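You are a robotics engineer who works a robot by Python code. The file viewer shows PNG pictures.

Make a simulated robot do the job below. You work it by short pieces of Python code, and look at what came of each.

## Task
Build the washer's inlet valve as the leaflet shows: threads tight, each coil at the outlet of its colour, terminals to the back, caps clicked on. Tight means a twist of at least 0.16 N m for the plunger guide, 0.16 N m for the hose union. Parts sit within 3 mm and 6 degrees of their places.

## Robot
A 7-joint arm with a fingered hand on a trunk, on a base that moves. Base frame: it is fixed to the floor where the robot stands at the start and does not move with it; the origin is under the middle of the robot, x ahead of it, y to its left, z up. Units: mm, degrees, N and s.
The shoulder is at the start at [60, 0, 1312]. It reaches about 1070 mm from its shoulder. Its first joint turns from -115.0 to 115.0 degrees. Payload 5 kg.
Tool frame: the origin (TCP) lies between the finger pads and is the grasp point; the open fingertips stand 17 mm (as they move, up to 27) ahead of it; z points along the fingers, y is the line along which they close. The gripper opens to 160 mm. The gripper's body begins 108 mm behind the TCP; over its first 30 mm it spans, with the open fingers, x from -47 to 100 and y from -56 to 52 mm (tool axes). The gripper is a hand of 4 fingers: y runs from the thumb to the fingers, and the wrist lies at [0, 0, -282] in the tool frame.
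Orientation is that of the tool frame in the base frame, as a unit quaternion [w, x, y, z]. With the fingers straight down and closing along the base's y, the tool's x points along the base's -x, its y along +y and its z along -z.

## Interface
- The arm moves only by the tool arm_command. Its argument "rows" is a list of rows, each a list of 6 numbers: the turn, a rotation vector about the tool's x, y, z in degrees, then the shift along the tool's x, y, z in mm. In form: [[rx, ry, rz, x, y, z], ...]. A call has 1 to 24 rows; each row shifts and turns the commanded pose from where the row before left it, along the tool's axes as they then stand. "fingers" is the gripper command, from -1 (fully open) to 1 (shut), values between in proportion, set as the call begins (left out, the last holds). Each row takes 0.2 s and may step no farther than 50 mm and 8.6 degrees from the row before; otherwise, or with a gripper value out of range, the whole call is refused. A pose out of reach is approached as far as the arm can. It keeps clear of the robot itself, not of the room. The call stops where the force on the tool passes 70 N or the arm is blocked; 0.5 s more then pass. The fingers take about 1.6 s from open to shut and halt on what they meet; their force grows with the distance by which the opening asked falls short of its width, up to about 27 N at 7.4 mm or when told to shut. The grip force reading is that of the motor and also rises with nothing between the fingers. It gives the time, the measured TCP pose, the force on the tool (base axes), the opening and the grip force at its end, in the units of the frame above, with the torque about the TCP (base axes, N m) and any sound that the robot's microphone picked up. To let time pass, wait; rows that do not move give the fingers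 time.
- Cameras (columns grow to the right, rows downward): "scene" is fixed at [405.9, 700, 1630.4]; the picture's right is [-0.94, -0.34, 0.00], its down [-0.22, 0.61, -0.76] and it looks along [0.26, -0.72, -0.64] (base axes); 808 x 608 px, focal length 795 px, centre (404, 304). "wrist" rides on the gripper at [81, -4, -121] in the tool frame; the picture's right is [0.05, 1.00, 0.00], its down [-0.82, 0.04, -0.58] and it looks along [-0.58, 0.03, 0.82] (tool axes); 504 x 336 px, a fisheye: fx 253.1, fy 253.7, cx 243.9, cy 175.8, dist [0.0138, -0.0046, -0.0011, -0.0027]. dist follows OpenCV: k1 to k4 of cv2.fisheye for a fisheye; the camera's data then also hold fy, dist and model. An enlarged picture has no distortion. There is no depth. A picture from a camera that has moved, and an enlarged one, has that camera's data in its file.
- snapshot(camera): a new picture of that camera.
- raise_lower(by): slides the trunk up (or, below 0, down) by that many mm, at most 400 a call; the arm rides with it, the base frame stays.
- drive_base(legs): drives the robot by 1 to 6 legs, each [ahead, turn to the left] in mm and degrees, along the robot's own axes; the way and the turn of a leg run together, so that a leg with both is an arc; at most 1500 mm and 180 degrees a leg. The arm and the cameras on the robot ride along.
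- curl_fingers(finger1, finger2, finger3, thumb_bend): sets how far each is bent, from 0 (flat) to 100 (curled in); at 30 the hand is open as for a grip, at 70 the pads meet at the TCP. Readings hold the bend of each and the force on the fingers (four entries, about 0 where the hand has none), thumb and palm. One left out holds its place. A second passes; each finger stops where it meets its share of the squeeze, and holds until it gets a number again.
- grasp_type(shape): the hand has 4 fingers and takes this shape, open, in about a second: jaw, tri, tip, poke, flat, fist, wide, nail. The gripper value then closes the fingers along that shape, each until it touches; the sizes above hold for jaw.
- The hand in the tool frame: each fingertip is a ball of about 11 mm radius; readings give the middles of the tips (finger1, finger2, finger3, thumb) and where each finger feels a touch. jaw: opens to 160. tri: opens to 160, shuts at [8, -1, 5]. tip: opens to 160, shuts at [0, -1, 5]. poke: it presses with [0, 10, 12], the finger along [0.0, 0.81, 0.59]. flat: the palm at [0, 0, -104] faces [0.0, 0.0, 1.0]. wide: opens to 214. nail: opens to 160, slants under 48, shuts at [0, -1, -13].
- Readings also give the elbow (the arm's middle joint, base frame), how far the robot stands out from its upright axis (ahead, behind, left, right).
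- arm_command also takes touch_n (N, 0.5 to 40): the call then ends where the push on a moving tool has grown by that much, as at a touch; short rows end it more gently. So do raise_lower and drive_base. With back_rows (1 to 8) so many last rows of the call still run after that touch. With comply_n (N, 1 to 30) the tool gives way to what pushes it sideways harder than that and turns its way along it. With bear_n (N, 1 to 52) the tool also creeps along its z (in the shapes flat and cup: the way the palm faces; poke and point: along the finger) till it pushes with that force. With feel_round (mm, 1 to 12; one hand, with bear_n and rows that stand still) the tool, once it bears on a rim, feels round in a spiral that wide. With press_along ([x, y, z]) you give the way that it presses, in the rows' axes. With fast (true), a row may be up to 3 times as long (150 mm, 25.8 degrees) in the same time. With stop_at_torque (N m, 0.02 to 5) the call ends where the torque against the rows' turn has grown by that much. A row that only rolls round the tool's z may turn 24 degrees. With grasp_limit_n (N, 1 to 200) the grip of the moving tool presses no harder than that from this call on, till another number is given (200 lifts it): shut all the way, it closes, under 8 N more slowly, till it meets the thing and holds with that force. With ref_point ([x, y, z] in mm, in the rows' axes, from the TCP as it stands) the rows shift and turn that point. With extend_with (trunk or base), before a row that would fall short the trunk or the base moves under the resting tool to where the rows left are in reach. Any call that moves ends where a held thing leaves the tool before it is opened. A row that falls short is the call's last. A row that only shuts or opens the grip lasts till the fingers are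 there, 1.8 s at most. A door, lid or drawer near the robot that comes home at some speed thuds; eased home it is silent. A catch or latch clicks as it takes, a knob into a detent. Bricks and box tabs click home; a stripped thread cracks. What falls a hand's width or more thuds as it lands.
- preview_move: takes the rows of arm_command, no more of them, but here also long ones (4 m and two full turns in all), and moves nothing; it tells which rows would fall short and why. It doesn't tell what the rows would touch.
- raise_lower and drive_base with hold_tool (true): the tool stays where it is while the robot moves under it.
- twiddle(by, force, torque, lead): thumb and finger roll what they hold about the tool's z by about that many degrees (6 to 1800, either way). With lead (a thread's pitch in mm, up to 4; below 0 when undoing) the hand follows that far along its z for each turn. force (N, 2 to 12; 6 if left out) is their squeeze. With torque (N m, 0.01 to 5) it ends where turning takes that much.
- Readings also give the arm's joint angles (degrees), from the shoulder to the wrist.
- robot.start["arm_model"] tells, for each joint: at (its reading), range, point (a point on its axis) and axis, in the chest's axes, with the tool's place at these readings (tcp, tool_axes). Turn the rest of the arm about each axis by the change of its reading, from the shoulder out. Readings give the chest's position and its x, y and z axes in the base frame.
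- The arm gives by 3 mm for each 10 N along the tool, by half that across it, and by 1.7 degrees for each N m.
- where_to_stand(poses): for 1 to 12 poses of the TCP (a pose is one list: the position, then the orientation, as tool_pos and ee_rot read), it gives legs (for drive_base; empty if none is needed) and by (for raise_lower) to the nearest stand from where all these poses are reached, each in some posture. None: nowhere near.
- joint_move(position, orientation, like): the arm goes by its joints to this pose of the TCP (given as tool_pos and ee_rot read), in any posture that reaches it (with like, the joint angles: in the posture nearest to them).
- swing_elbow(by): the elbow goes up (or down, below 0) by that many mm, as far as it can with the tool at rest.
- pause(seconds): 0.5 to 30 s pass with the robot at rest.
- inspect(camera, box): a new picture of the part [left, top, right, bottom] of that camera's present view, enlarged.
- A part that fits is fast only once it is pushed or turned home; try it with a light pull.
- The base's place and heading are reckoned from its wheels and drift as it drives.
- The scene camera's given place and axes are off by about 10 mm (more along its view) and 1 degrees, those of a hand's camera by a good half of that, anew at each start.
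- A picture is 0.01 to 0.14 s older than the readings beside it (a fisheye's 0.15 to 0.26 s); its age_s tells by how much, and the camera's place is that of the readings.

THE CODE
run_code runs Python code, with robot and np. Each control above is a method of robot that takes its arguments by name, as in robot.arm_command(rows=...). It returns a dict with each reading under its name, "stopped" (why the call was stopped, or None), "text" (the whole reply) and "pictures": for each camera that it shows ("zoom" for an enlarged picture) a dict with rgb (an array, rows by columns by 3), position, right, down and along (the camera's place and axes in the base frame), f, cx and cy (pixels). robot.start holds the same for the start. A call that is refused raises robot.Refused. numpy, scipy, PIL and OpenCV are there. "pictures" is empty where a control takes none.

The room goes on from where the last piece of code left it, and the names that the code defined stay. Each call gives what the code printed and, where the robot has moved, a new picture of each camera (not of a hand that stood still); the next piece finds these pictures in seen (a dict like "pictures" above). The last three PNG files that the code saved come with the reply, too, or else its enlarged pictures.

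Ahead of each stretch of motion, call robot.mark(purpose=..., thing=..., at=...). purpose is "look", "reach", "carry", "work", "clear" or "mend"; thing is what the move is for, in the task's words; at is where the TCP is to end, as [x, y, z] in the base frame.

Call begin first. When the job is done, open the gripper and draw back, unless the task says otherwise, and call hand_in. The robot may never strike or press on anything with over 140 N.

Request:
begin()

```text
The code runs in /workdir/runs/start0.
time: 0.0
tool_pos: [60.1, -471.6, 1098.5]
ee_rot: [0.0, 0.0, 1.0, -0.001]
ft_force: [0.2, 0.3, -0.5]
moment: [-0.03, 0.02, -0.03]
gripper_width: 160.2
finger_force: 0.1
shape: jaw
bend: [30.0, 30.0, 30.0, 30.0]
finger forces: [0.0, 0.1, 0.1, 0.0, 0.0, 0.1]
fingertips: [[30.3, 90.1, 7.3], [-0.1, 90.5, 6.7], [-30.5, 89.6, 7.0], [-0.4, -92.6, 3.9]]
joint angles: [61.0, 26.5, -34.0, 116.7, 8.4, 50.0, 148.7]
elbow: [141.9, -188.3, 1641.7]
trunk travel left (down, up): [-921.0, 69.0]
robot x, y, heading: [-3.0, 1.0, -0.1]
stands out: [302.0, 302.0, 345.0, 580.0]
chest position: [0.7, 0.8, 1310.2]
chest axes: [[1.0, 0.0, 0.0], [0.0, 1.0, 0.0001], [0.0, -0.0001, 1.0]]
at 0 s; pictures: scene, wrist
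```

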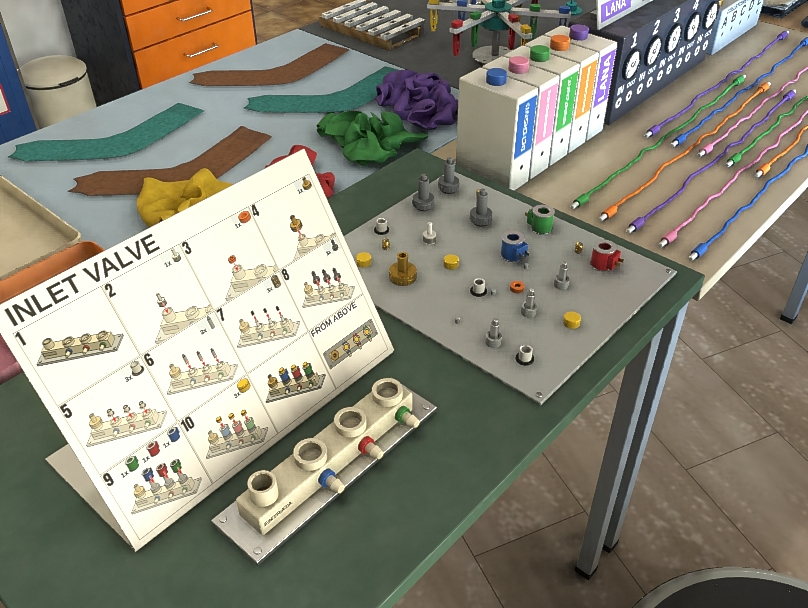

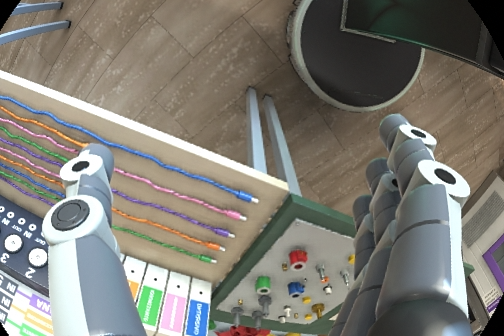

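```python
import pickle, os
from PIL import Image
print(robot.start.keys())
print(robot.start['arm_model'])
for k,v in robot.start['pictures'].items():
    print(k,{a:(b if a!='rgb' else b.shape) for a,b in v.items()})
def zoom(cam,box,name):
    r=robot.inspect(camera=cam,box=box)
    p=r['pictures']['zoom']
    Image.fromarray(p['rgb']).save(name)
    print({a:(b if a!='rgb' else b.shape) for a,b in p.items()})
    return p
z1=zoom('scene',[0,140,410,560],'z1.png')
z2=zoom('scene',[340,140,690,410],'z2.png')
z3=zoom('scene',[200,360,450,570],'z3.png')
```

```text
dict_keys(['stopped', 'text', 'time', 'tool_pos', 'ee_rot', 'ft_force', 'moment', 'gripper_width', 'finger_force', 'shape', 'bend', 'finger forces', 'fingertips', 'joint angles', 'elbow', 'trunk travel left (down, up)', 'robot x, y, heading', 'stands out', 'chest position', 'chest axes', 'pictures', 'arm_model'])
{'at': [60.97, 26.47, -34.0, 116.71, 8.36, 49.97, 148.71], 'range': [[-112.0, 112.0], [-18.0, 155.0], [-147.0, 147.0], [2.0, 147.0], [-164.0, 164.0], [-164.0, 164.0], [-172.0, 172.0]], 'point': [[60.0, 0.1, -99.9], [60.0, 0.1, 0.1], [85.1, -45.1, 104.0], [138.6, -187.0, 331.8], [117.2, -298.5, 264.7], [60.5, -471.4, 69.0], [60.5, -471.5, -1.0]], 'axis': [[0.0, -0.0001, -1.0], [0.8743, 0.4853, 0.0], [0.2163, -0.3896, 0.8952], [0.9678, -0.0354, -0.2492], [-0.2122, -0.647, -0.7323], [0.74, -0.4498, -0.5], [0.0001, -0.0002, -1.0]], 'slides': [False, False, False, False, False, False, False], 'tcp': [60.5, -471.5, -212.8], 'tool_axes': [[-1.0, 0.0, -0.0001], [0.0, 1.0, -0.0002], [0.0001, -0.0002, -1.0]]}
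scene {'position': array([ 405.9,  700. , 1630.4]), 'right': array([-0.9414, -0.3372,  0.    ]), 'down': array([-0.2174,  0.6069, -0.7645]), 'along': array([ 0.2578, -0.7197, -0.6447]), 'f': 795.1, 'cx': 404.0, 'cy': 304.0, 'age_s': 0.025, 'rgb': (608, 808, 3)}
wrist {'position': array([ -21. , -474.3, 1219.2]), 'right': array([-5.060e-02,  9.988e-01, -6.000e-04]), 'down': array([0.8155, 0.0416, 0.5773]), 'along': array([ 0.5765,  0.0287, -0.8166]), 'f': 253.1, 'cx': 243.9, 'cy': 175.8, 'fy': 253.7, 'dist': array([ 0.0138, -0.0046, -0.0011, -0.0027]), 'model': 'fisheye', 'age_s': 0.231, 'rgb': (336, 504, 3)}
{'position': array([ 405.9,  700. , 1630.4]), 'right': array([-0.9414, -0.3372,  0.    ]), 'down': array([-0.2174,  0.6069, -0.7645]), 'along': array([ 0.2578, -0.7197, -0.6447]), 'f': 1151.0, 'cx': 584.8, 'cy': 237.4, 'age_s': 0.025, 'rgb': (608, 808, 3)}
{'position': array([ 405.9,  700. , 1630.4]), 'right': array([-0.9414, -0.3372,  0.    ]), 'down': array([-0.2174,  0.6069, -0.7645]), 'along': array([ 0.2578, -0.7197, -0.6447]), 'f': 1790.5, 'cx': 154.0, 'cy': 369.3, 'age_s': 0.025, 'rgb': (608, 808, 3)}
{'position': array([ 405.9,  700. , 1630.4]), 'right': array([-0.9414, -0.3372,  0.    ]), 'down': array([-0.2174,  0.6069, -0.7645]), 'along': array([ 0.2578, -0.7197, -0.6447]), 'f': 2302.1, 'cx': 632.7, 'cy': -162.1, 'age_s': 0.025, 'rgb': (608, 808, 3)}
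at 0 s; pictures: z1.png, z2.png, z3.png
```

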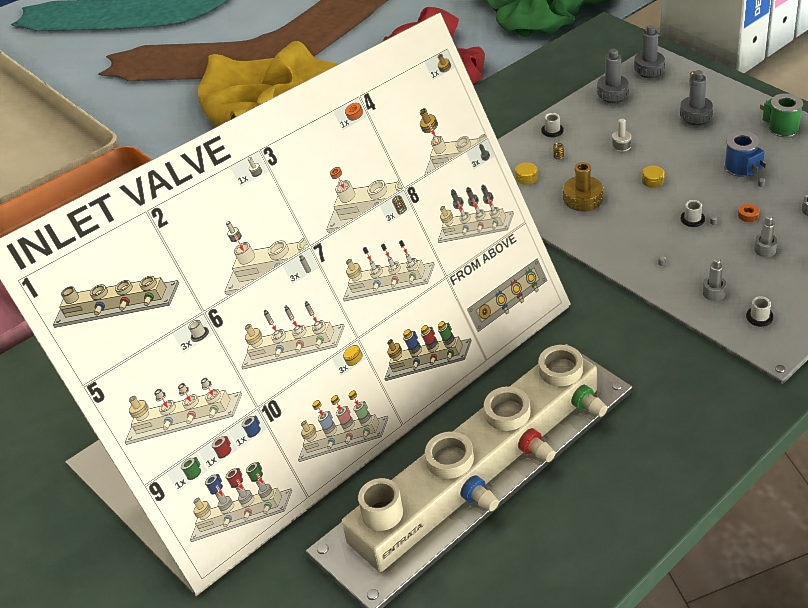

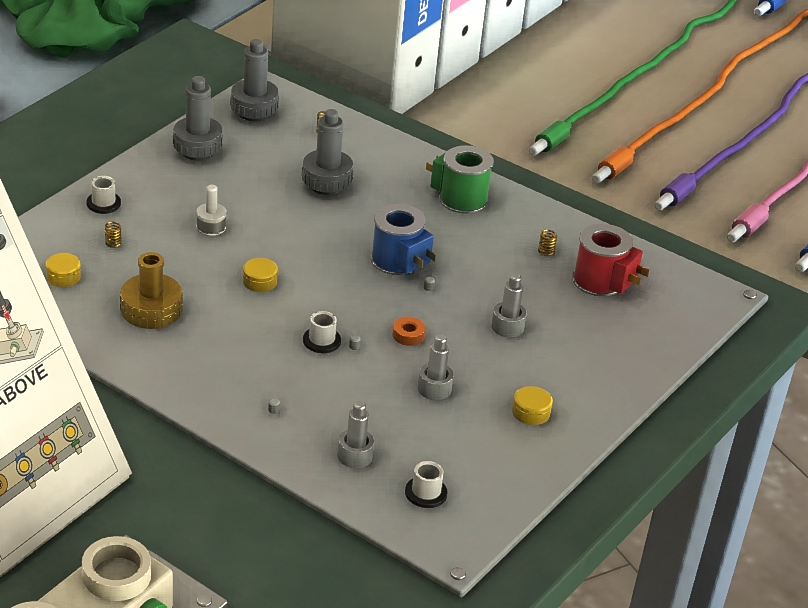

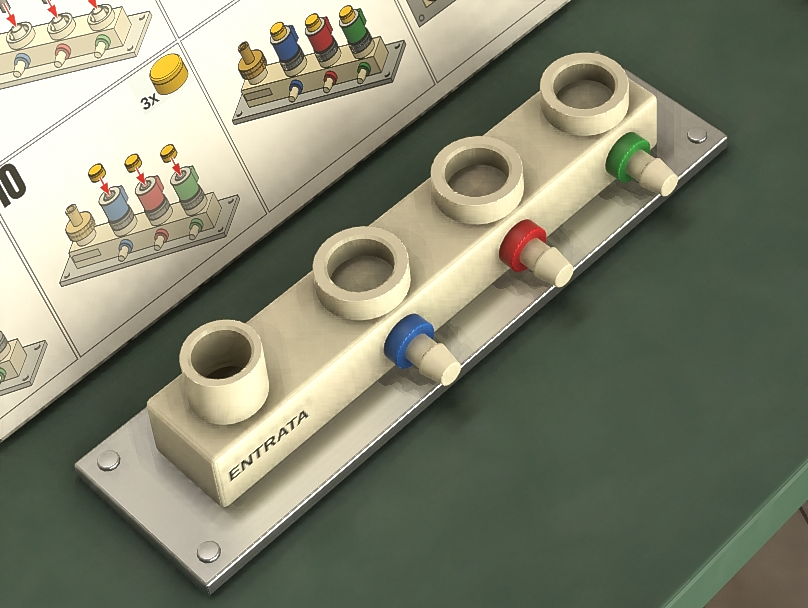

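```python
import cv2
def zp(cam,box):
    return robot.inspect(camera=cam,box=box)['pictures']['zoom']
S=robot.start['pictures']['scene']
# build hi-res mosaic of the scene 6x
def mosaic(box,scale=6,cam='scene'):
    l,t,r,b=box
    W=int((r-l)*scale);H=int((b-t)*scale)
    out=np.zeros((H,W,3),np.uint8)
    tw,th=808/scale,608/scale
    y=t
    while y<b:
        x=l
        while x<r:
            x0=min(x,808-tw);y0=min(y,608-th)
            p=zp(cam,[x0,y0,x0+tw,y0+th])
            s=p['f']/S['f']
            # map: u_zoom = s*(u-404)+cx ; out = (u-l)*scale
            M=np.array([[scale/s,0,(404-p['cx']/s-l)*scale],[0,scale/s,(304-p['cy']/s-t)*scale]])
            w=cv2.warpAffine(p['rgb'],M,(W,H),flags=cv2.INTER_LINEAR)
            m=cv2.warpAffine(np.ones((608,808),np.uint8)*255,M,(W,H),flags=cv2.INTER_LINEAR)
            out[m==255]=w[m==255]
            x+=tw-4
        y+=th-4
    return out
box=[0,140,410,560]
M=mosaic(box)
src=np.float32([[(0-8),(300)],[307,151],[393,350],[135,549]])
src=(src-np.float32(box[:2]))*6
dst=np.float32([[0,0],[2400,0],[2400,1900],[0,1900]])
H=cv2.getPerspectiveTransform(src,dst)
L=cv2.warpPerspective(M,H,(2400,1900),flags=cv2.INTER_CUBIC)
Image.fromarray(L[150:780]).resize((1900,500)).save('l1.png')
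Image.fromarray(L[700:1330]).resize((1900,500)).save('l2.png')
Image.fromarray(L[1250:1880]).resize((1900,500)).save('l3.png')
```

```text
at 0 s; pictures: l1.png, l2.png, l3.png
```

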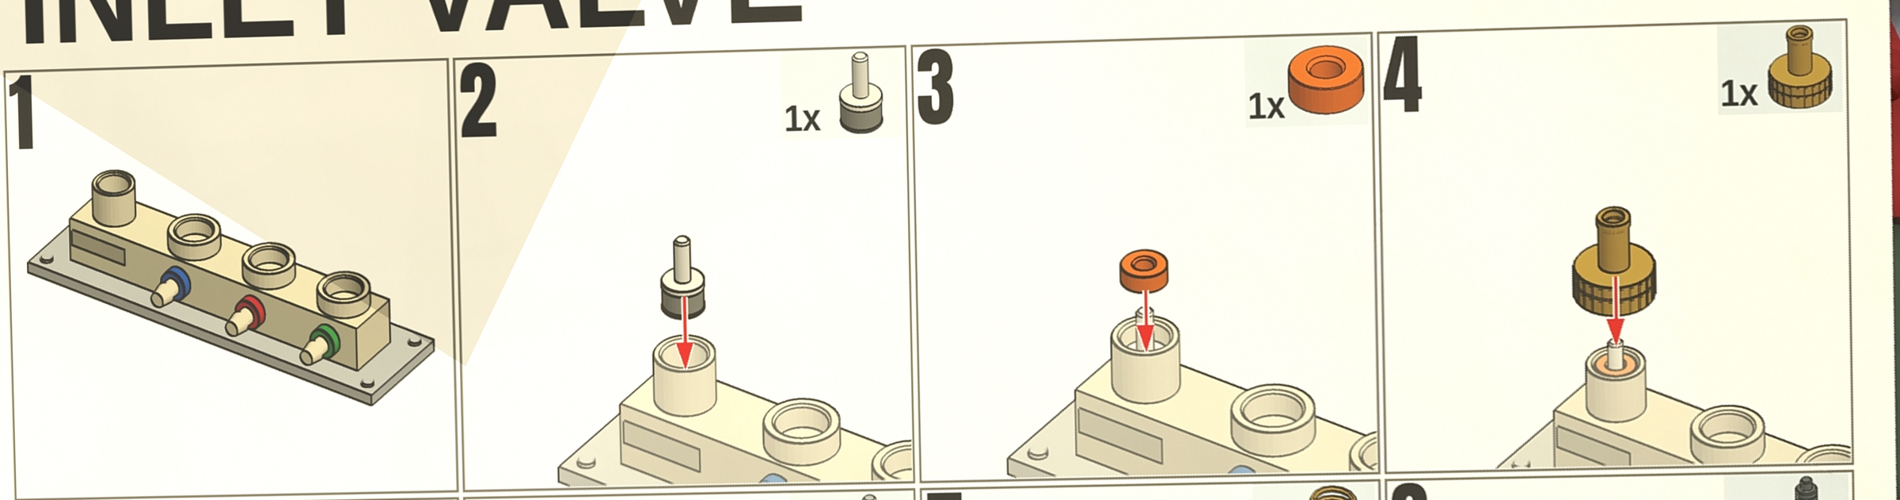

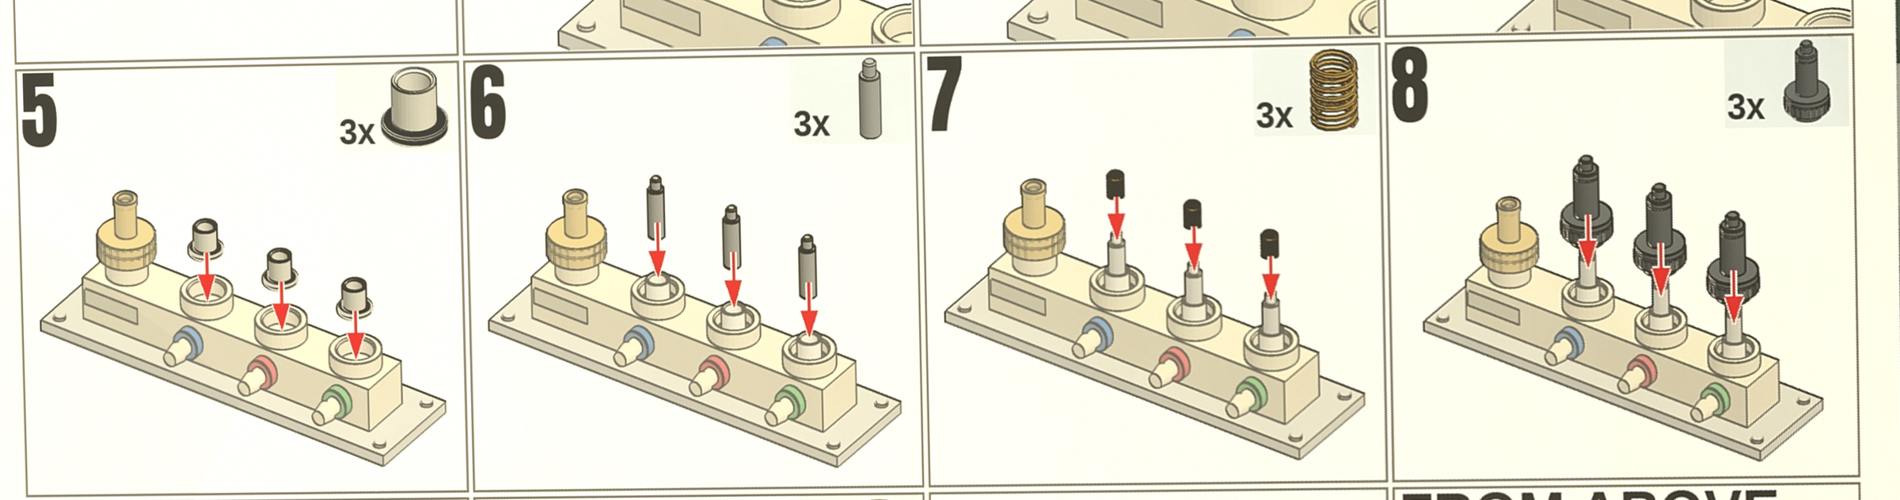

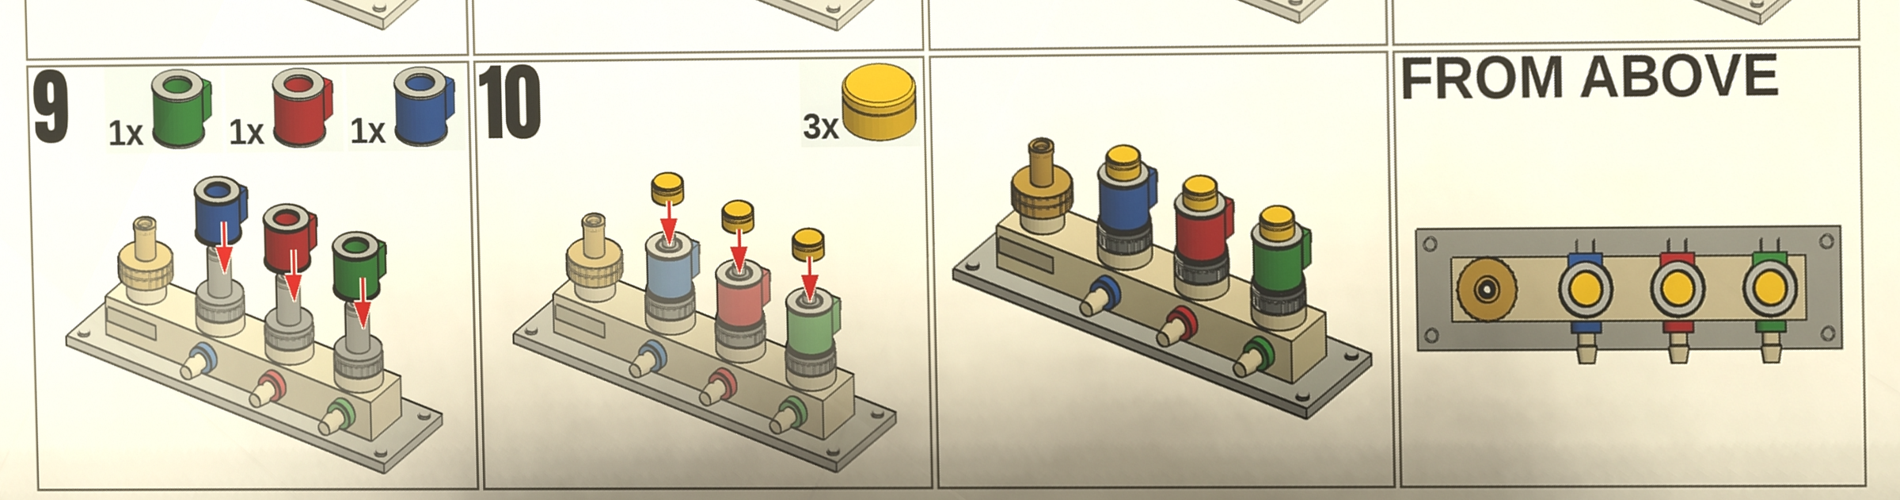

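```python
boxT=[340,140,690,410]
MT=mosaic(boxT)
boxV=[200,360,450,570]
MV=mosaic(boxV)
Image.fromarray(MT[:900,:1200]).save('t1.png')
Image.fromarray(MT[300:1500,600:1900]).save('t2.png')
Image.fromarray(MV).save('v1.png')
```

```text
at 0 s; pictures: t1.png, t2.png, v1.png
```

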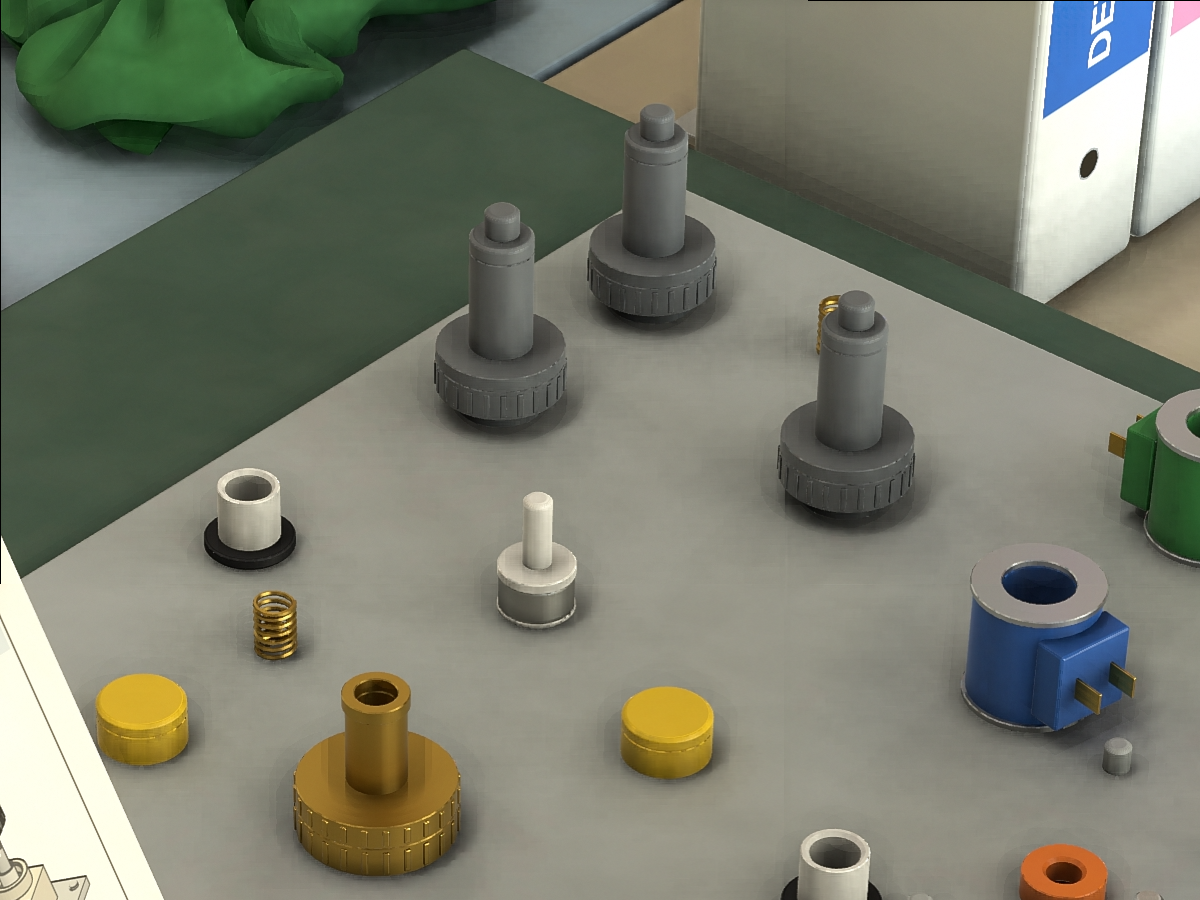

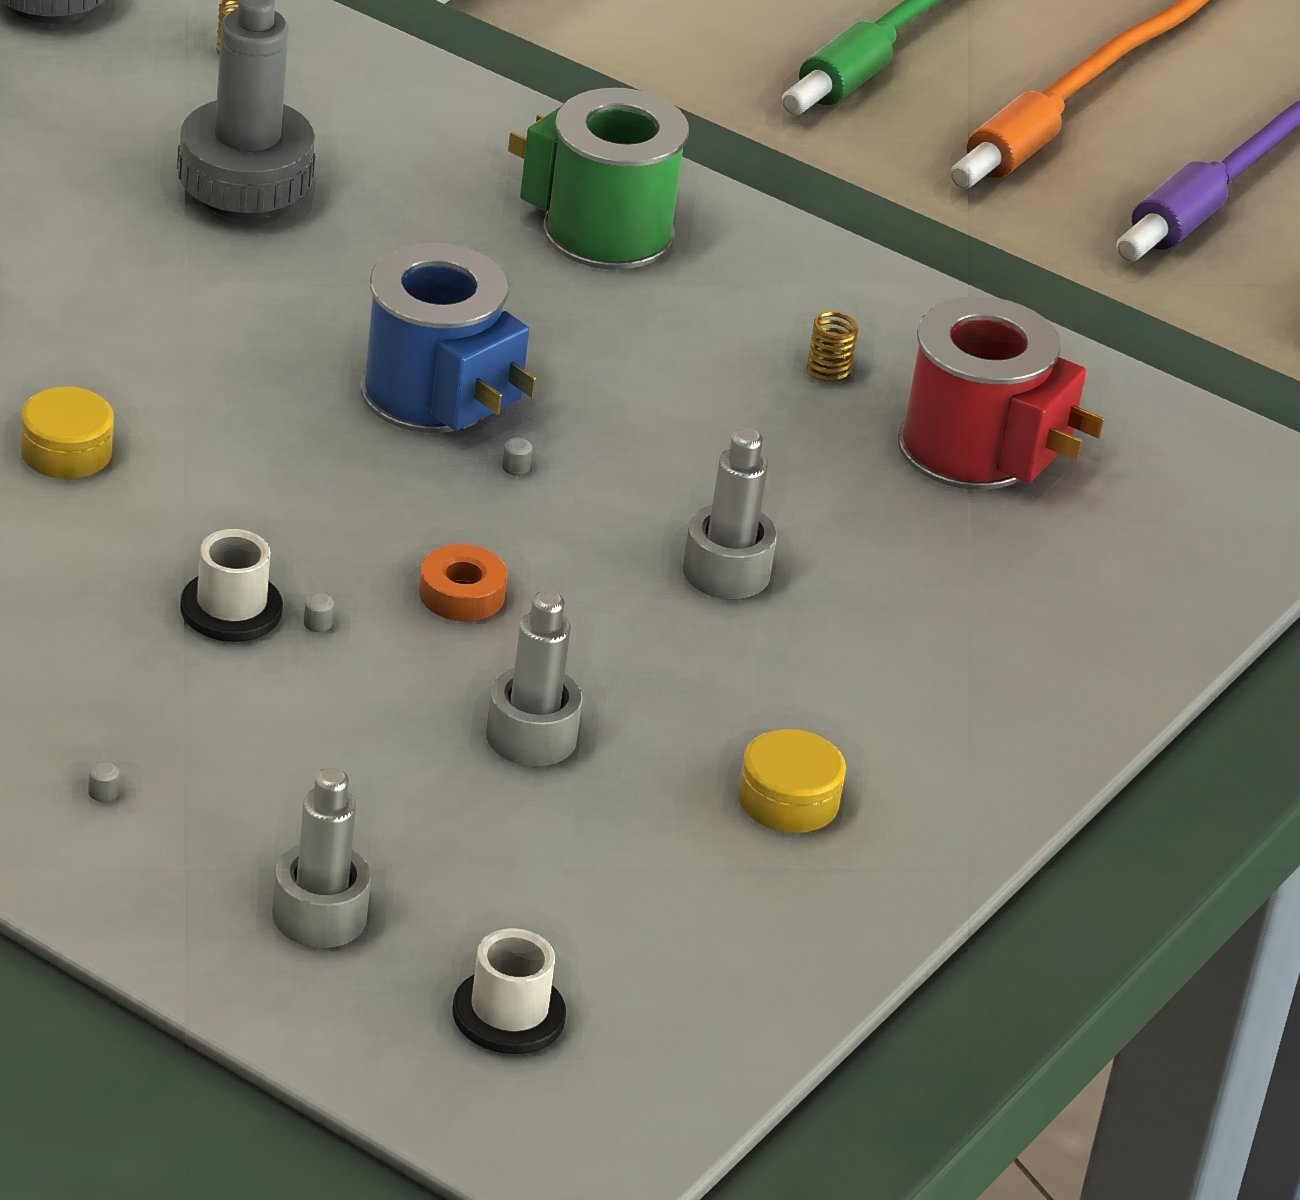

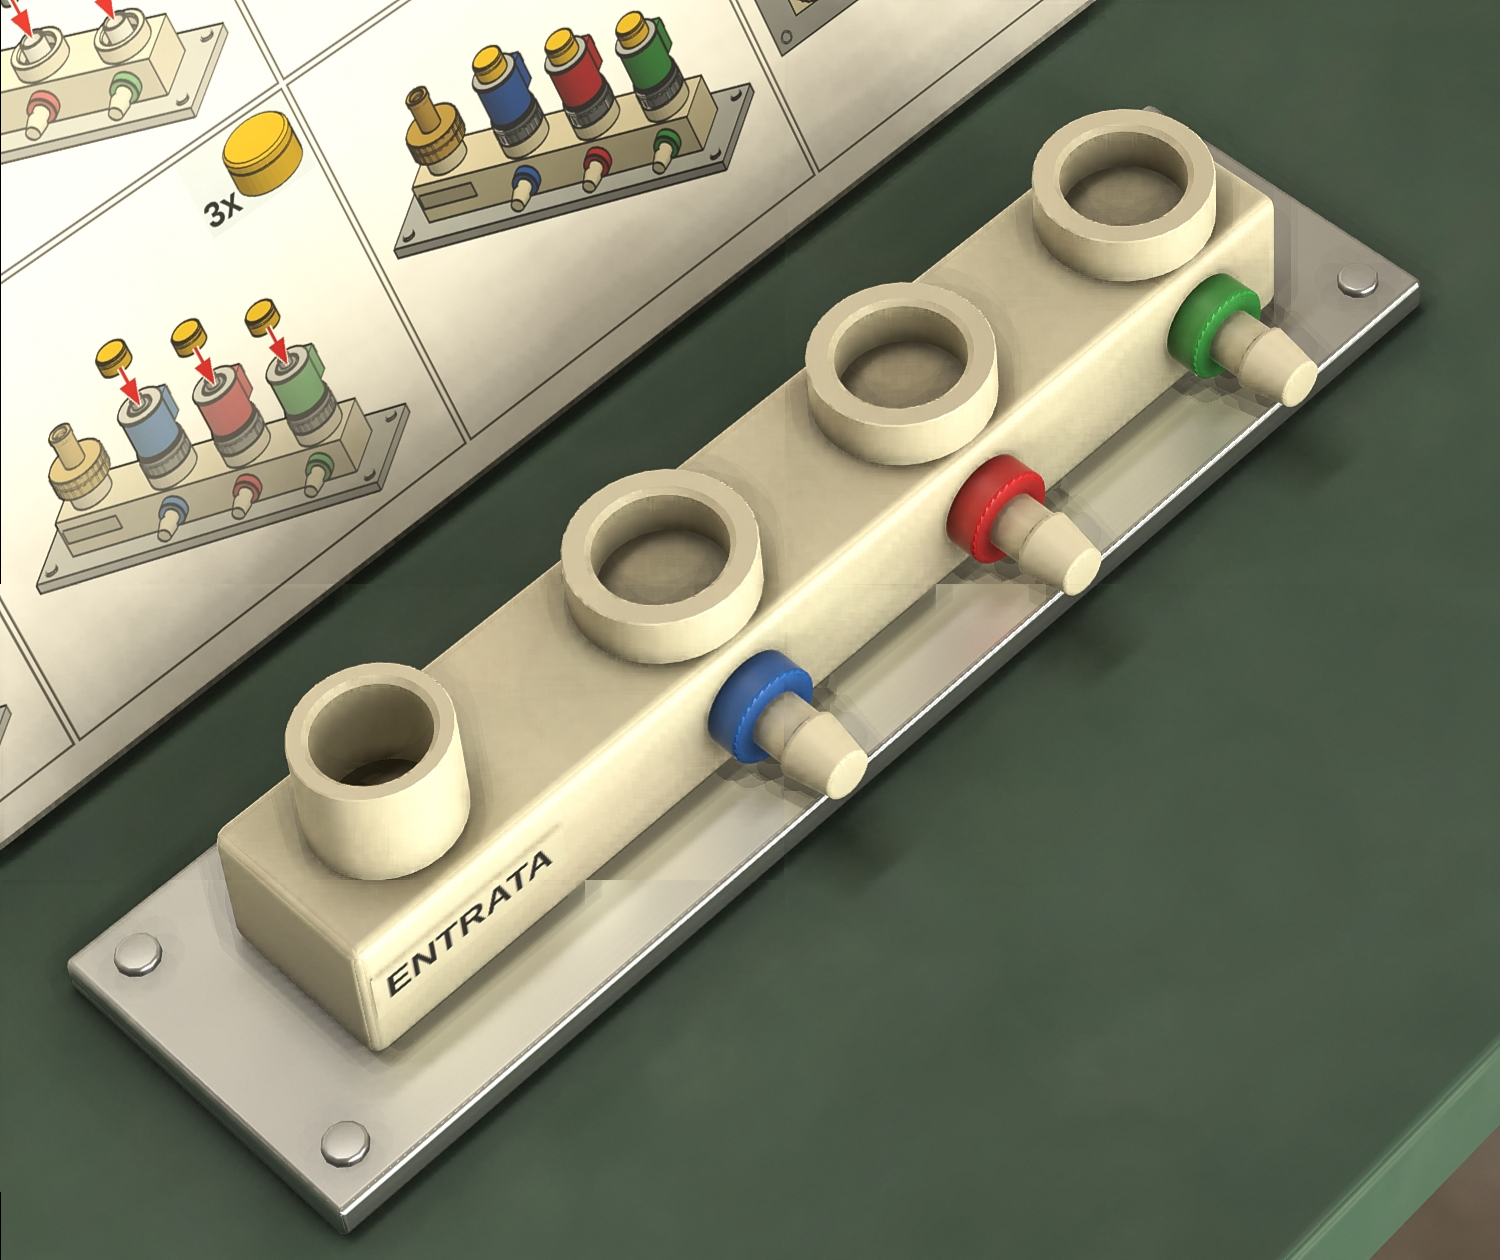

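```python
w1=zoom('wrist',[215,215,365,336],'w1.png')
w2=zoom('wrist',[250,230,340,300],'w2.png')
```

```text
{'position': array([ -21. , -474.3, 1219.2]), 'right': array([-5.060e-02,  9.988e-01, -6.000e-04]), 'down': array([0.8155, 0.0416, 0.5773]), 'along': array([ 0.5765,  0.0287, -0.8166]), 'f': 682.6, 'cx': 90.1, 'cy': -74.6, 'age_s': 0.231, 'rgb': (504, 504, 3)}
{'position': array([ -21. , -474.3, 1219.2]), 'right': array([-5.060e-02,  9.988e-01, -6.000e-04]), 'down': array([0.8155, 0.0416, 0.5773]), 'along': array([ 0.5765,  0.0287, -0.8166]), 'f': 1229.2, 'cx': -30.3, 'cy': -225.9, 'age_s': 0.231, 'rgb': (504, 504, 3)}
at 0 s; pictures: w1.png, w2.png
```

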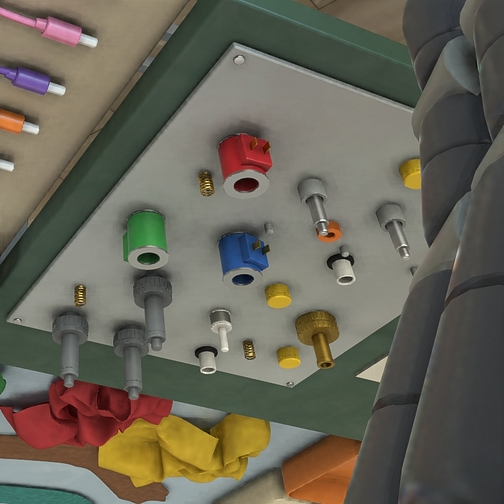

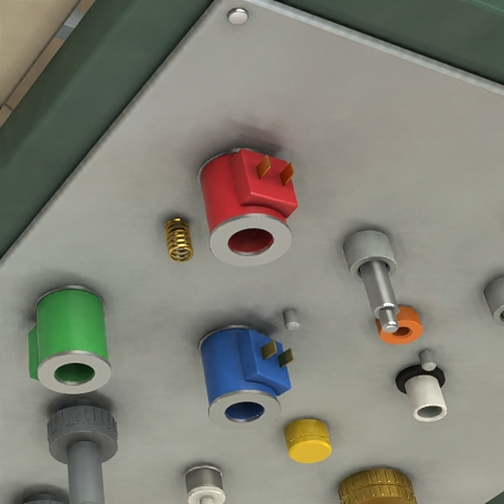

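```python
def ray(p,u,v):
    d=p['along']+p['right']*(u-p['cx'])/p['f']+p['down']*(v-p['cy'])/p['f']
    return np.array(p['position'],float),d/np.linalg.norm(d)
def tri(rays):
    A=np.zeros((3,3));b=np.zeros(3)
    for o,d in rays:
        P=np.eye(3)-np.outer(d,d);A+=P;b+=P@o
    x=np.linalg.solve(A,b)
    return x,[np.linalg.norm(np.cross(x-o,d)) for o,d in rays]
def atz(r,z):
    o,d=r;return o+d*(z-o[2])/d[2]
def proj(p,X):
    d=np.array(X,float)-p['position'];z=d@p['along']
    return np.array([p['cx']+p['f']*(d@p['right'])/z,p['cy']+p['f']*(d@p['down'])/z])
t1=lambda x,y:(340+x/6,140+y/6)
t2=lambda x,y:(340+(x+600)/6,140+(y+300)/6)
v1=lambda x,y:(200+x/6,360+y/6)
pairs={'red':(t2(988,339),w2,(250.5,240)),'blue':(t2(439,284),w2,(244,409)),'green':(t2(622,125),w2,(75,372)),
'cap':(t1(667,713),w2,(310,445)),'union':(t1(376,692),w1,(326,364)),'filter':(t1(538,498),w1,(224.5,348)),
'g1':(t1(657,114),w1,(68,383)),'g2':(t1(502,213),w1,(134,395)),'g3':(t1(856,301),w1,(157.5,347)),
'dia':(t2(235,549),w2,(430,412)),'pl':(t2(746,437),w2,(390,326)),'rivet':((668.5,271.5),w2,(238,17))}
for k,(a,w,b) in pairs.items():
    x,e=tri([ray(S,*a),ray(w,*b)]);print(k,x.round(1),np.round(e,1))
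```

```text
red [ 445.9 -332.7  906.8] [6.5 6.5]
blue [ 584.9 -309.9  906.5] [5.8 5.8]
green [ 555.4 -397.5  907. ] [6.4 6.4]
cap [ 667.5 -254.   882.7] [6.3 6.3]
union [ 728.9 -199.5  914.6] [4.2 4.2]
filter [ 720.3 -303.4  906.7] [5.4 5.4]
g1 [ 737.3 -460.1  934.7] [5.3 5.3]
g2 [ 761.4 -392.9  935.1] [5.4 5.4]
g3 [ 656.  -380.8  935.3] [5.9 5.9]
dia [ 609.5 -204.9  891.7] [5. 5.]
pl [ 495.6 -261.4  914.2] [6. 6.]
rivet [ 344.6 -350.2  873.1] [6. 6.]
at 0 s; pictures: none, as the robot has not moved
```

```python
for k,(uv,z) in {'inlet':(v1(371,730),920),'b':(v1(661,545),908),'r':(v1(901,352),908),'g':(v1(1124,174),908),
 'plate1':(v1(70,965),870),'plate2':(v1(345,1215),870),'plate3':(v1(1418,285),870),'leafL':((135,549),865),'leafR':((393,350),865),
 'tblcorner':((704,276),865),'tblfar':((418,149),865),'tbledge':((387,608),865),'tray1':((676,270),870),'tray2':((541,402),870),'leafback':((46,460),865)}.items():
    print(k,atz(ray(S,*uv),z).round(1))
# leaflet top right: unknown height; assume vertical plane perpendicular to the bottom edge
A=atz(ray(S,135,549),865);B=atz(ray(S,393,350),865);e=(B-A)/np.linalg.norm(B-A)
o,d=ray(S,307,151);t=((B-o)@e)/(d@e);print('leaf top right',o+d*t)
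from scipy.spatial.transform import Rotation as Rot
def q2R(q): return Rot.from_quat([q[1],q[2],q[3],q[0]]).as_matrix()
def R2q(R):
    q=Rot.from_matrix(R).as_quat();return [q[3],q[0],q[1],q[2]]
print(robot.start['text'])
```

```text
inlet [734.8 243.7 920. ]
b [708.1 178.  908. ]
r [683.6 116.9 908. ]
g [658.8  55.8 908. ]
plate1 [785.8 278.8 870. ]
plate2 [712.8 308.2 870. ]
plate3 [601.3  31.4 870. ]
leafL [848.7 336.  865. ]
leafR [692.8 -55.4 865. ]
tblcorner [ 294.7 -375.8  865. ]
tblfar [ 843.8 -603.2  865. ]
tbledge [565.  307.5 865. ]
tray1 [ 337.6 -369.8  870. ]
tray2 [476.7 -23.4 870. ]
leafback [1021.4  267.7  865. ]
leaf top right [ 827.53048282 -109.06430604 1124.23010209]
time: 0.0
tool_pos: [60.1, -471.6, 1098.5]
ee_rot: [0.0, 0.0, 1.0, -0.001]
ft_force: [0.2, 0.3, -0.5]
moment: [-0.03, 0.02, -0.03]
gripper_width: 160.2
finger_force: 0.1
shape: jaw
bend: [30.0, 30.0, 30.0, 30.0]
finger forces: [0.0, 0.1, 0.1, 0.0, 0.0, 0.1]
fingertips: [[30.3, 90.1, 7.3], [-0.1, 90.5, 6.7], [-30.5, 89.6, 7.0], [-0.4, -92.6, 3.9]]
joint angles: [61.0, 26.5, -34.0, 116.7, 8.4, 50.0, 148.7]
elbow: [141.9, -188.3, 1641.7]
trunk travel left (down, up): [-921.0, 69.0]
robot x, y, heading: [-3.0, 1.0, -0.1]
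stands out: [302.0, 302.0, 345.0, 580.0]
chest position: [0.7, 0.8, 1310.2]
chest axes: [[1.0, 0.0, 0.0], [0.0, 1.0, 0.0001], [0.0, -0.0001, 1.0]]
at 0 s; pictures: none, as the robot has not moved
```

```python
AM=robot.start['arm_model']
q0=np.array(AM['at']);PT=np.array(AM['point']);AX=np.array(AM['axis']);AX/=np.linalg.norm(AX,axis=1)[:,None]
RNG=np.array(AM['range'])
def fk(q):
    R=np.eye(3);t=np.zeros(3);pts=[]
    for i in range(7):
        pts.append(R@PT[i]+t)
        Ri=Rot.from_rotvec(AX[i]*np.radians(q[i]-q0[i])).as_matrix()
        t=t+R@(PT[i]-Ri@PT[i]);R=R@Ri
    return R@np.array(AM['tcp'])+t,R@np.array(AM['tool_axes']).T,pts
def Rdown(yaw):
    # yaw 0: tool x along -x, y along +y
    return Rot.from_euler('z',yaw,degrees=True).as_matrix()@np.diag([-1.,1,-1])
for q in ([0,0,0,0,0,0,0],[0,30,0,90,0,60,0],[0,30,0,90,0,60,90]):
    p,R,pts=fk(q);print(q,p.round(0),R.round(2).T.tolist(),np.round(pts[3]),np.round(pts[5]))
pts=[(737,-460,900),(761,-393,900),(446,-333,890),(735,244,930),(659,56,900),(735,244,1020)]
for yaw in (-22,68,158,-112):
    r=robot.where_to_stand(poses=[list(p)+R2q(Rdown(yaw)) for p in pts]);print(yaw,r['text'])
```

```text
[0, 0, 0, 0, 0, 0, 0] [  60.    0. 1062.] [[-0.0, 1.0, -0.0], [-1.0, -0.0, -0.0], [-0.0, 0.0, 1.0]] [100.   0. 387.] [ 60.   0. 780.]
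[0, 30, 0, 90, 0, 60, 0] [ 695.   61. -118.] [[0.4, 0.87, 0.27], [0.9, -0.43, 0.06], [0.17, 0.22, -0.96]] [288.   0. 315.] [648.   0. 153.]
[0, 30, 0, 90, 0, 60, 90] [ 695.   61. -118.] [[0.9, -0.43, 0.06], [-0.4, -0.87, -0.27], [0.17, 0.22, -0.96]] [288.   0. 315.] [648.   0. 153.]
-22 legs: [[225.0, 0.0]]
by: 0.0
68 legs: [[225.0, 0.0]]
by: 0.0
158 legs: [[225.0, 0.0]]
by: 0.0
-112 legs: [[225.0, 0.0]]
by: 0.0
at 0 s; pictures: scene, wrist
```

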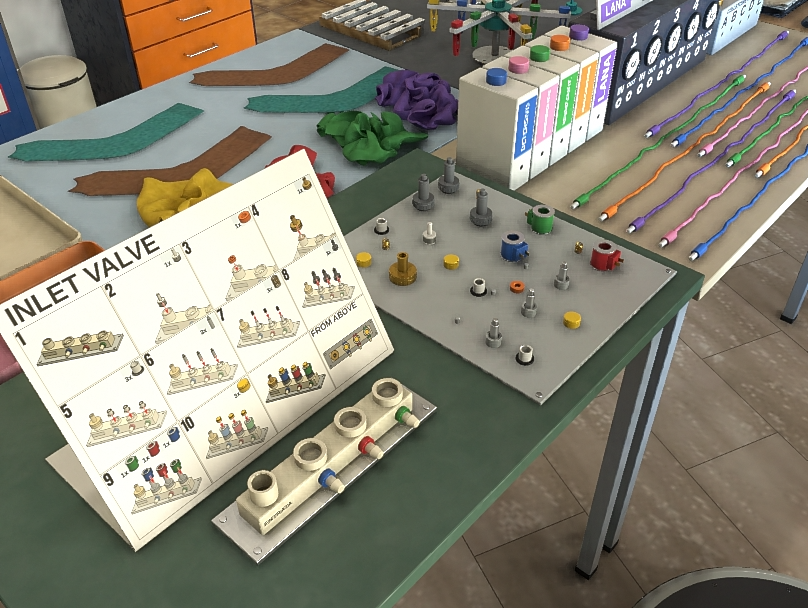

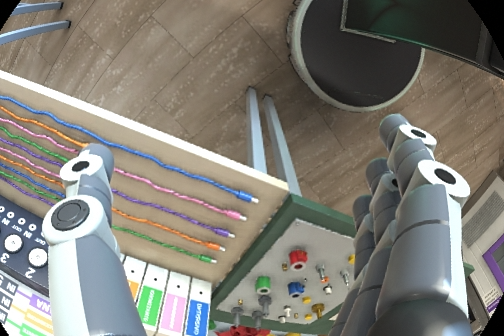

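```python
wb=zoom('wrist',[230,0,504,230],'wb.png')
sb=zoom('scene',[400,300,808,608],'sb.png')
print(atz(ray(S,588,573),0),atz(ray(S,610,548),0))
```

```text
{'position': array([ -21. , -474.3, 1219.2]), 'right': array([-5.060e-02,  9.988e-01, -6.000e-04]), 'down': array([0.8155, 0.0416, 0.5773]), 'along': array([ 0.5765,  0.0287, -0.8166]), 'f': 202.0, 'cx': 70.7, 'cy': 432.9, 'age_s': 0.231, 'rgb': (504, 504, 3)}
{'position': array([ 405.9,  700. , 1630.4]), 'right': array([-0.9414, -0.3372,  0.    ]), 'down': array([-0.2174,  0.6069, -0.7645]), 'along': array([ 0.2578, -0.7197, -0.6447]), 'f': 1569.6, 'cx': 10.5, 'cy': 7.9, 'age_s': 0.025, 'rgb': (608, 808, 3)}
[ 3.45243524e+02 -3.69200103e+02  2.27373675e-13] [ 307.96200709 -451.11127238    0.        ]
at 0 s; pictures: wb.png, sb.png
```

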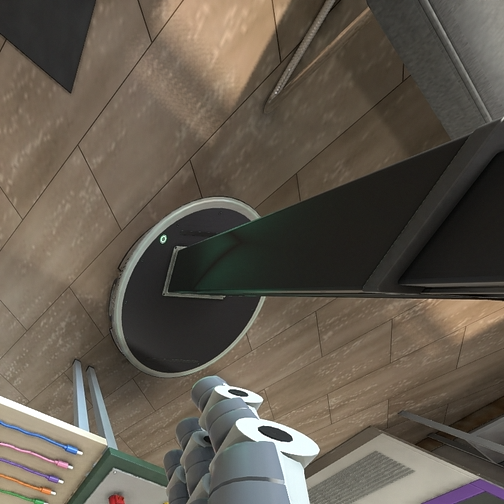

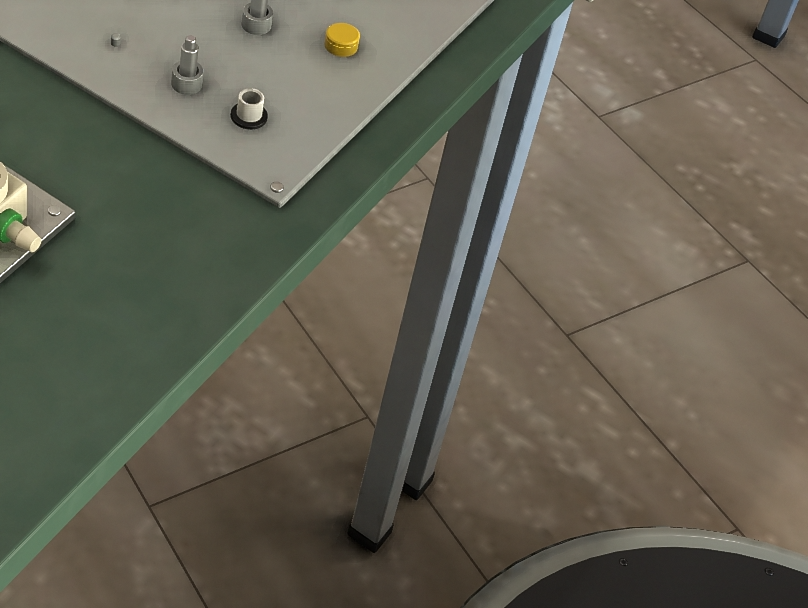

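```python
from scipy.optimize import least_squares
def ik(p,R,qi,j3=None):
    def f(q):
        pp,RR,_=fk(q)
        r=list((pp-p)/10)+list(np.degrees(Rot.from_matrix(RR@R.T).as_rotvec()))
        if j3 is not None: r.append((q[2]-j3)*0.1)
        else: r+=list((q-qi)*0.003)
        return r
    s=least_squares(f,np.clip(qi,RNG[:,0]-400,RNG[:,1]+400))
    return s.x,np.abs(s.fun[:6]).max()
chest=np.array([200,0,1310.])
for nm,p in {'g1':(737,-460,900),'red':(446,-333,890),'dia':(510,-90,890),'filter':(720,-303,900),'green':(659,56,900),'inlet':(735,244,930)}.items():
  for j3 in (0,-34):
    q,e=ik(np.array(p)-chest,Rdown(-22),q0.copy(),j3);print(nm,q.round(0),round(e,2))
```

```text
g1 [ 44.  64.  -0.  73. -13.  50. 235.] 0.0
g1 [ 24.  70. -34.  73.  28.  59. 208.] 0.0
red [ 61.  45.  -0. 129.  -2.   7. 229.] 0.0
red [ 28.  52. -34. 129.  74.  31. 152.] 0.0
dia [ 20.  43.  -0. 147.   3. -11. 275.] 0.0
dia [-18.  52. -34. 147. 106.  34. 160.] 0.0
filter [ 33.  53.  -0.  99.  -8.  32. 250.] 0.0
filter [  7.  60. -34.  99.  40.  44. 210.] 0.0
green [  -8.   44.    0.  126. -177.  -11.  483.] 0.0
green [-40.  51. -34. 126.  66.  31. 229.] 0.0
inlet [-27.  48.  -0. 104. 188. -33. 147.] 0.0
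inlet [-54.  54. -34. 104. 240. -43. 114.] 0.0
at 0 s; pictures: none, as the robot has not moved
```

```python
print('binder',atz(ray(S,513,190),862),atz(ray(S,460,165),862))
for dz in (0,-100):
  chest=np.array([150,0,1310.+dz])
  for nm,p in {'g1':(737,-460,900),'red':(446,-333,890),'dia':(510,-90,890),'filter':(720,-303,900),'green':(659,56,900),'inlet':(735,244,930)}.items():
    o=[]
    for j3 in (-10,-34):
      q,e=ik(np.array(p)-chest,Rdown(90),np.array([10,50,j3,110,40,45,100.]),j3);o.append((q.round(0).astype(int).tolist(),round(e,1)))
    print(dz,nm,o)
```

```text
binder [ 635.54113368 -524.84911635  862.        ] [ 750.97278292 -577.35730693  862.        ]
0 g1 [([36, 70, -10, 61, -3, 58, 117], np.float64(0.0)), ([24, 74, -34, 61, 24, 65, 102], np.float64(0.0))]
0 red [([45, 46, -10, 125, 34, 14, 87], np.float64(0.0)), ([23, 53, -34, 125, 68, 32, 53], np.float64(0.0))]
0 dia [([6, 44, -10, 140, 111, 9, 51], np.float64(0.0)), ([-19, 51, -34, 140, 94, 31, 65], np.float64(0.0))]
0 filter [([23, 57, -10, 90, 5, 39, 128], np.float64(0.0)), ([7, 63, -34, 90, 35, 49, 104], np.float64(0.0))]
0 green [([-16, 47, -10, 118, 20, 20, 160], np.float64(0.0)), ([-37, 53, -34, 118, 56, 35, 125], np.float64(0.0))]
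0 inlet [([-32, 52, -10, 95, 4, 40, 184], np.float64(0.0)), ([-50, 58, -34, 95, 33, 49, 160], np.float64(0.0))]
-100 g1 [([36, 60, -10, 65, -7, 65, 115], np.float64(0.0)), ([23, 64, -34, 65, 16, 71, 101], np.float64(0.0))]
-100 red [([46, 31, -10, 129, 8, 25, 107], np.float64(0.0)), ([24, 36, -34, 129, 36, 32, 78], np.float64(0.0))]
-100 dia [([7, 24, -10, 144, 15, 15, 142], np.float64(0.0)), ([-16, 28, -34, 144, 48, 22, 108], np.float64(0.0))]
-100 filter [([23, 46, -10, 93, -2, 48, 129], np.float64(0.0)), ([7, 51, -34, 93, 22, 55, 109], np.float64(0.0))]
-100 green [([-16, 33, -10, 121, 4, 31, 169], np.float64(0.0)), ([-36, 38, -34, 121, 30, 38, 144], np.float64(0.0))]
-100 inlet [([-32, 42, -10, 96, -3, 50, 185], np.float64(0.0)), ([-50, 47, -34, 96, 19, 56, 166], np.float64(0.0))]
at 0 s; pictures: none, as the robot has not moved
```

```python
LOG=[]
def short(r):
    print('t',r['time'],'pos',np.round(r['tool_pos'],1).tolist(),'yaw/tilt',yawtilt(r),'w',r['gripper_width'],'gf',r['finger_force'],'F',r['ft_force'],'M',r['moment'],'j',np.round(r['joint angles']).astype(int).tolist(),'stopped',r['stopped'])
def yawtilt(r):
    R=q2R(r['ee_rot']);y=R[:,1]
    return round(float(np.degrees(np.arctan2(y[1],y[0]))-90)%360,1),np.round(np.degrees(R[:2,2]),2).tolist()
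robot.mark(purpose='reach',thing='filter',at=[720,-303,905])
r=robot.drive_base(legs=[[150,0]]);print(r['text'])
r=robot.grasp_type(shape='tip');print(r['text'])
r=robot.raise_lower(by=-80);print(r['text'])
```

```text
time: 1.9
tool_pos: [210.0, -472.4, 1099.6]
ee_rot: [0.0, -0.001, 1.0, -0.001]
ft_force: [-0.3, -0.8, 0.2]
moment: [-0.05, -0.03, -0.02]
gripper_width: 160.2
finger_force: 0.1
shape: jaw
bend: [30.0, 30.0, 30.0, 30.0]
finger forces: [0.0, 0.1, 0.0, 0.1, 0.0, 0.0]
fingertips: [[30.3, 90.1, 7.3], [-0.1, 90.5, 6.7], [-30.5, 89.6, 7.0], [-0.4, -92.6, 3.9]]
joint angles: [61.0, 26.5, -34.0, 116.7, 8.4, 50.0, 148.7]
elbow: [287.2, -185.5, 1646.0]
trunk travel left (down, up): [-921.0, 69.0]
robot x, y, heading: [146.3, 1.6, 0.2]
stands out: [302.0, 302.0, 345.0, 580.0]
chest position: [148.6, -0.5, 1312.1]
chest axes: [[1.0, 0.0019, 0.0003], [-0.0019, 1.0, 0.0001], [-0.0003, -0.0001, 1.0]]
time: 2.8
tool_pos: [210.4, -472.4, 1099.6]
ee_rot: [0.0, -0.001, 1.0, -0.001]
ft_force: [0.3, 0.3, -0.5]
moment: [0.01, -0.01, 0.0]
gripper_width: 160.2
finger_force: 0.0
shape: tip
bend: [4.0, 30.0, 4.0, 27.0]
finger forces: [0.0, 0.0, 0.0, 0.0, 0.0, 0.1]
fingertips: [[28.8, 121.6, -12.1], [-0.1, 90.5, 6.7], [-29.4, 122.1, -12.0], [0.0, -93.2, 3.9]]
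joint angles: [61.0, 26.5, -34.0, 116.7, 8.4, 50.0, 148.7]
elbow: [287.2, -185.5, 1646.0]
trunk travel left (down, up): [-921.0, 69.0]
robot x, y, heading: [146.2, 1.6, 0.2]
stands out: [302.0, 302.0, 345.0, 580.0]
chest position: [148.9, -0.5, 1312.1]
chest axes: [[1.0, 0.0019, 0.0], [-0.0019, 1.0, 0.0001], [0.0, -0.0001, 1.0]]
time: 4.3
tool_pos: [211.3, -471.5, 1020.4]
ee_rot: [0.0, -0.001, 1.0, -0.002]
ft_force: [0.2, -0.6, 0.2]
moment: [0.03, -0.02, 0.0]
gripper_width: 160.2
finger_force: 0.1
shape: tip
bend: [2.0, 30.0, 2.0, 30.0]
finger forces: [0.0, 0.0, 0.0, 0.0, 0.0, 0.0]
fingertips: [[30.8, 124.7, -15.1], [-0.1, 90.5, 6.7], [-29.8, 124.0, -15.7], [0.0, -93.2, 3.9]]
joint angles: [60.9, 26.4, -34.1, 116.7, 8.4, 50.0, 148.6]
elbow: [287.0, -189.2, 1565.1]
trunk travel left (down, up): [-841.0, 149.0]
robot x, y, heading: [146.2, 1.6, 0.2]
stands out: [302.0, 302.0, 345.0, 581.0]
chest position: [149.2, -0.1, 1232.3]
chest axes: [[1.0, 0.0019, 0.0], [-0.0019, 1.0, 0.0002], [0.0, -0.0002, 1.0]]
at 4 s; pictures: scene, wrist
```

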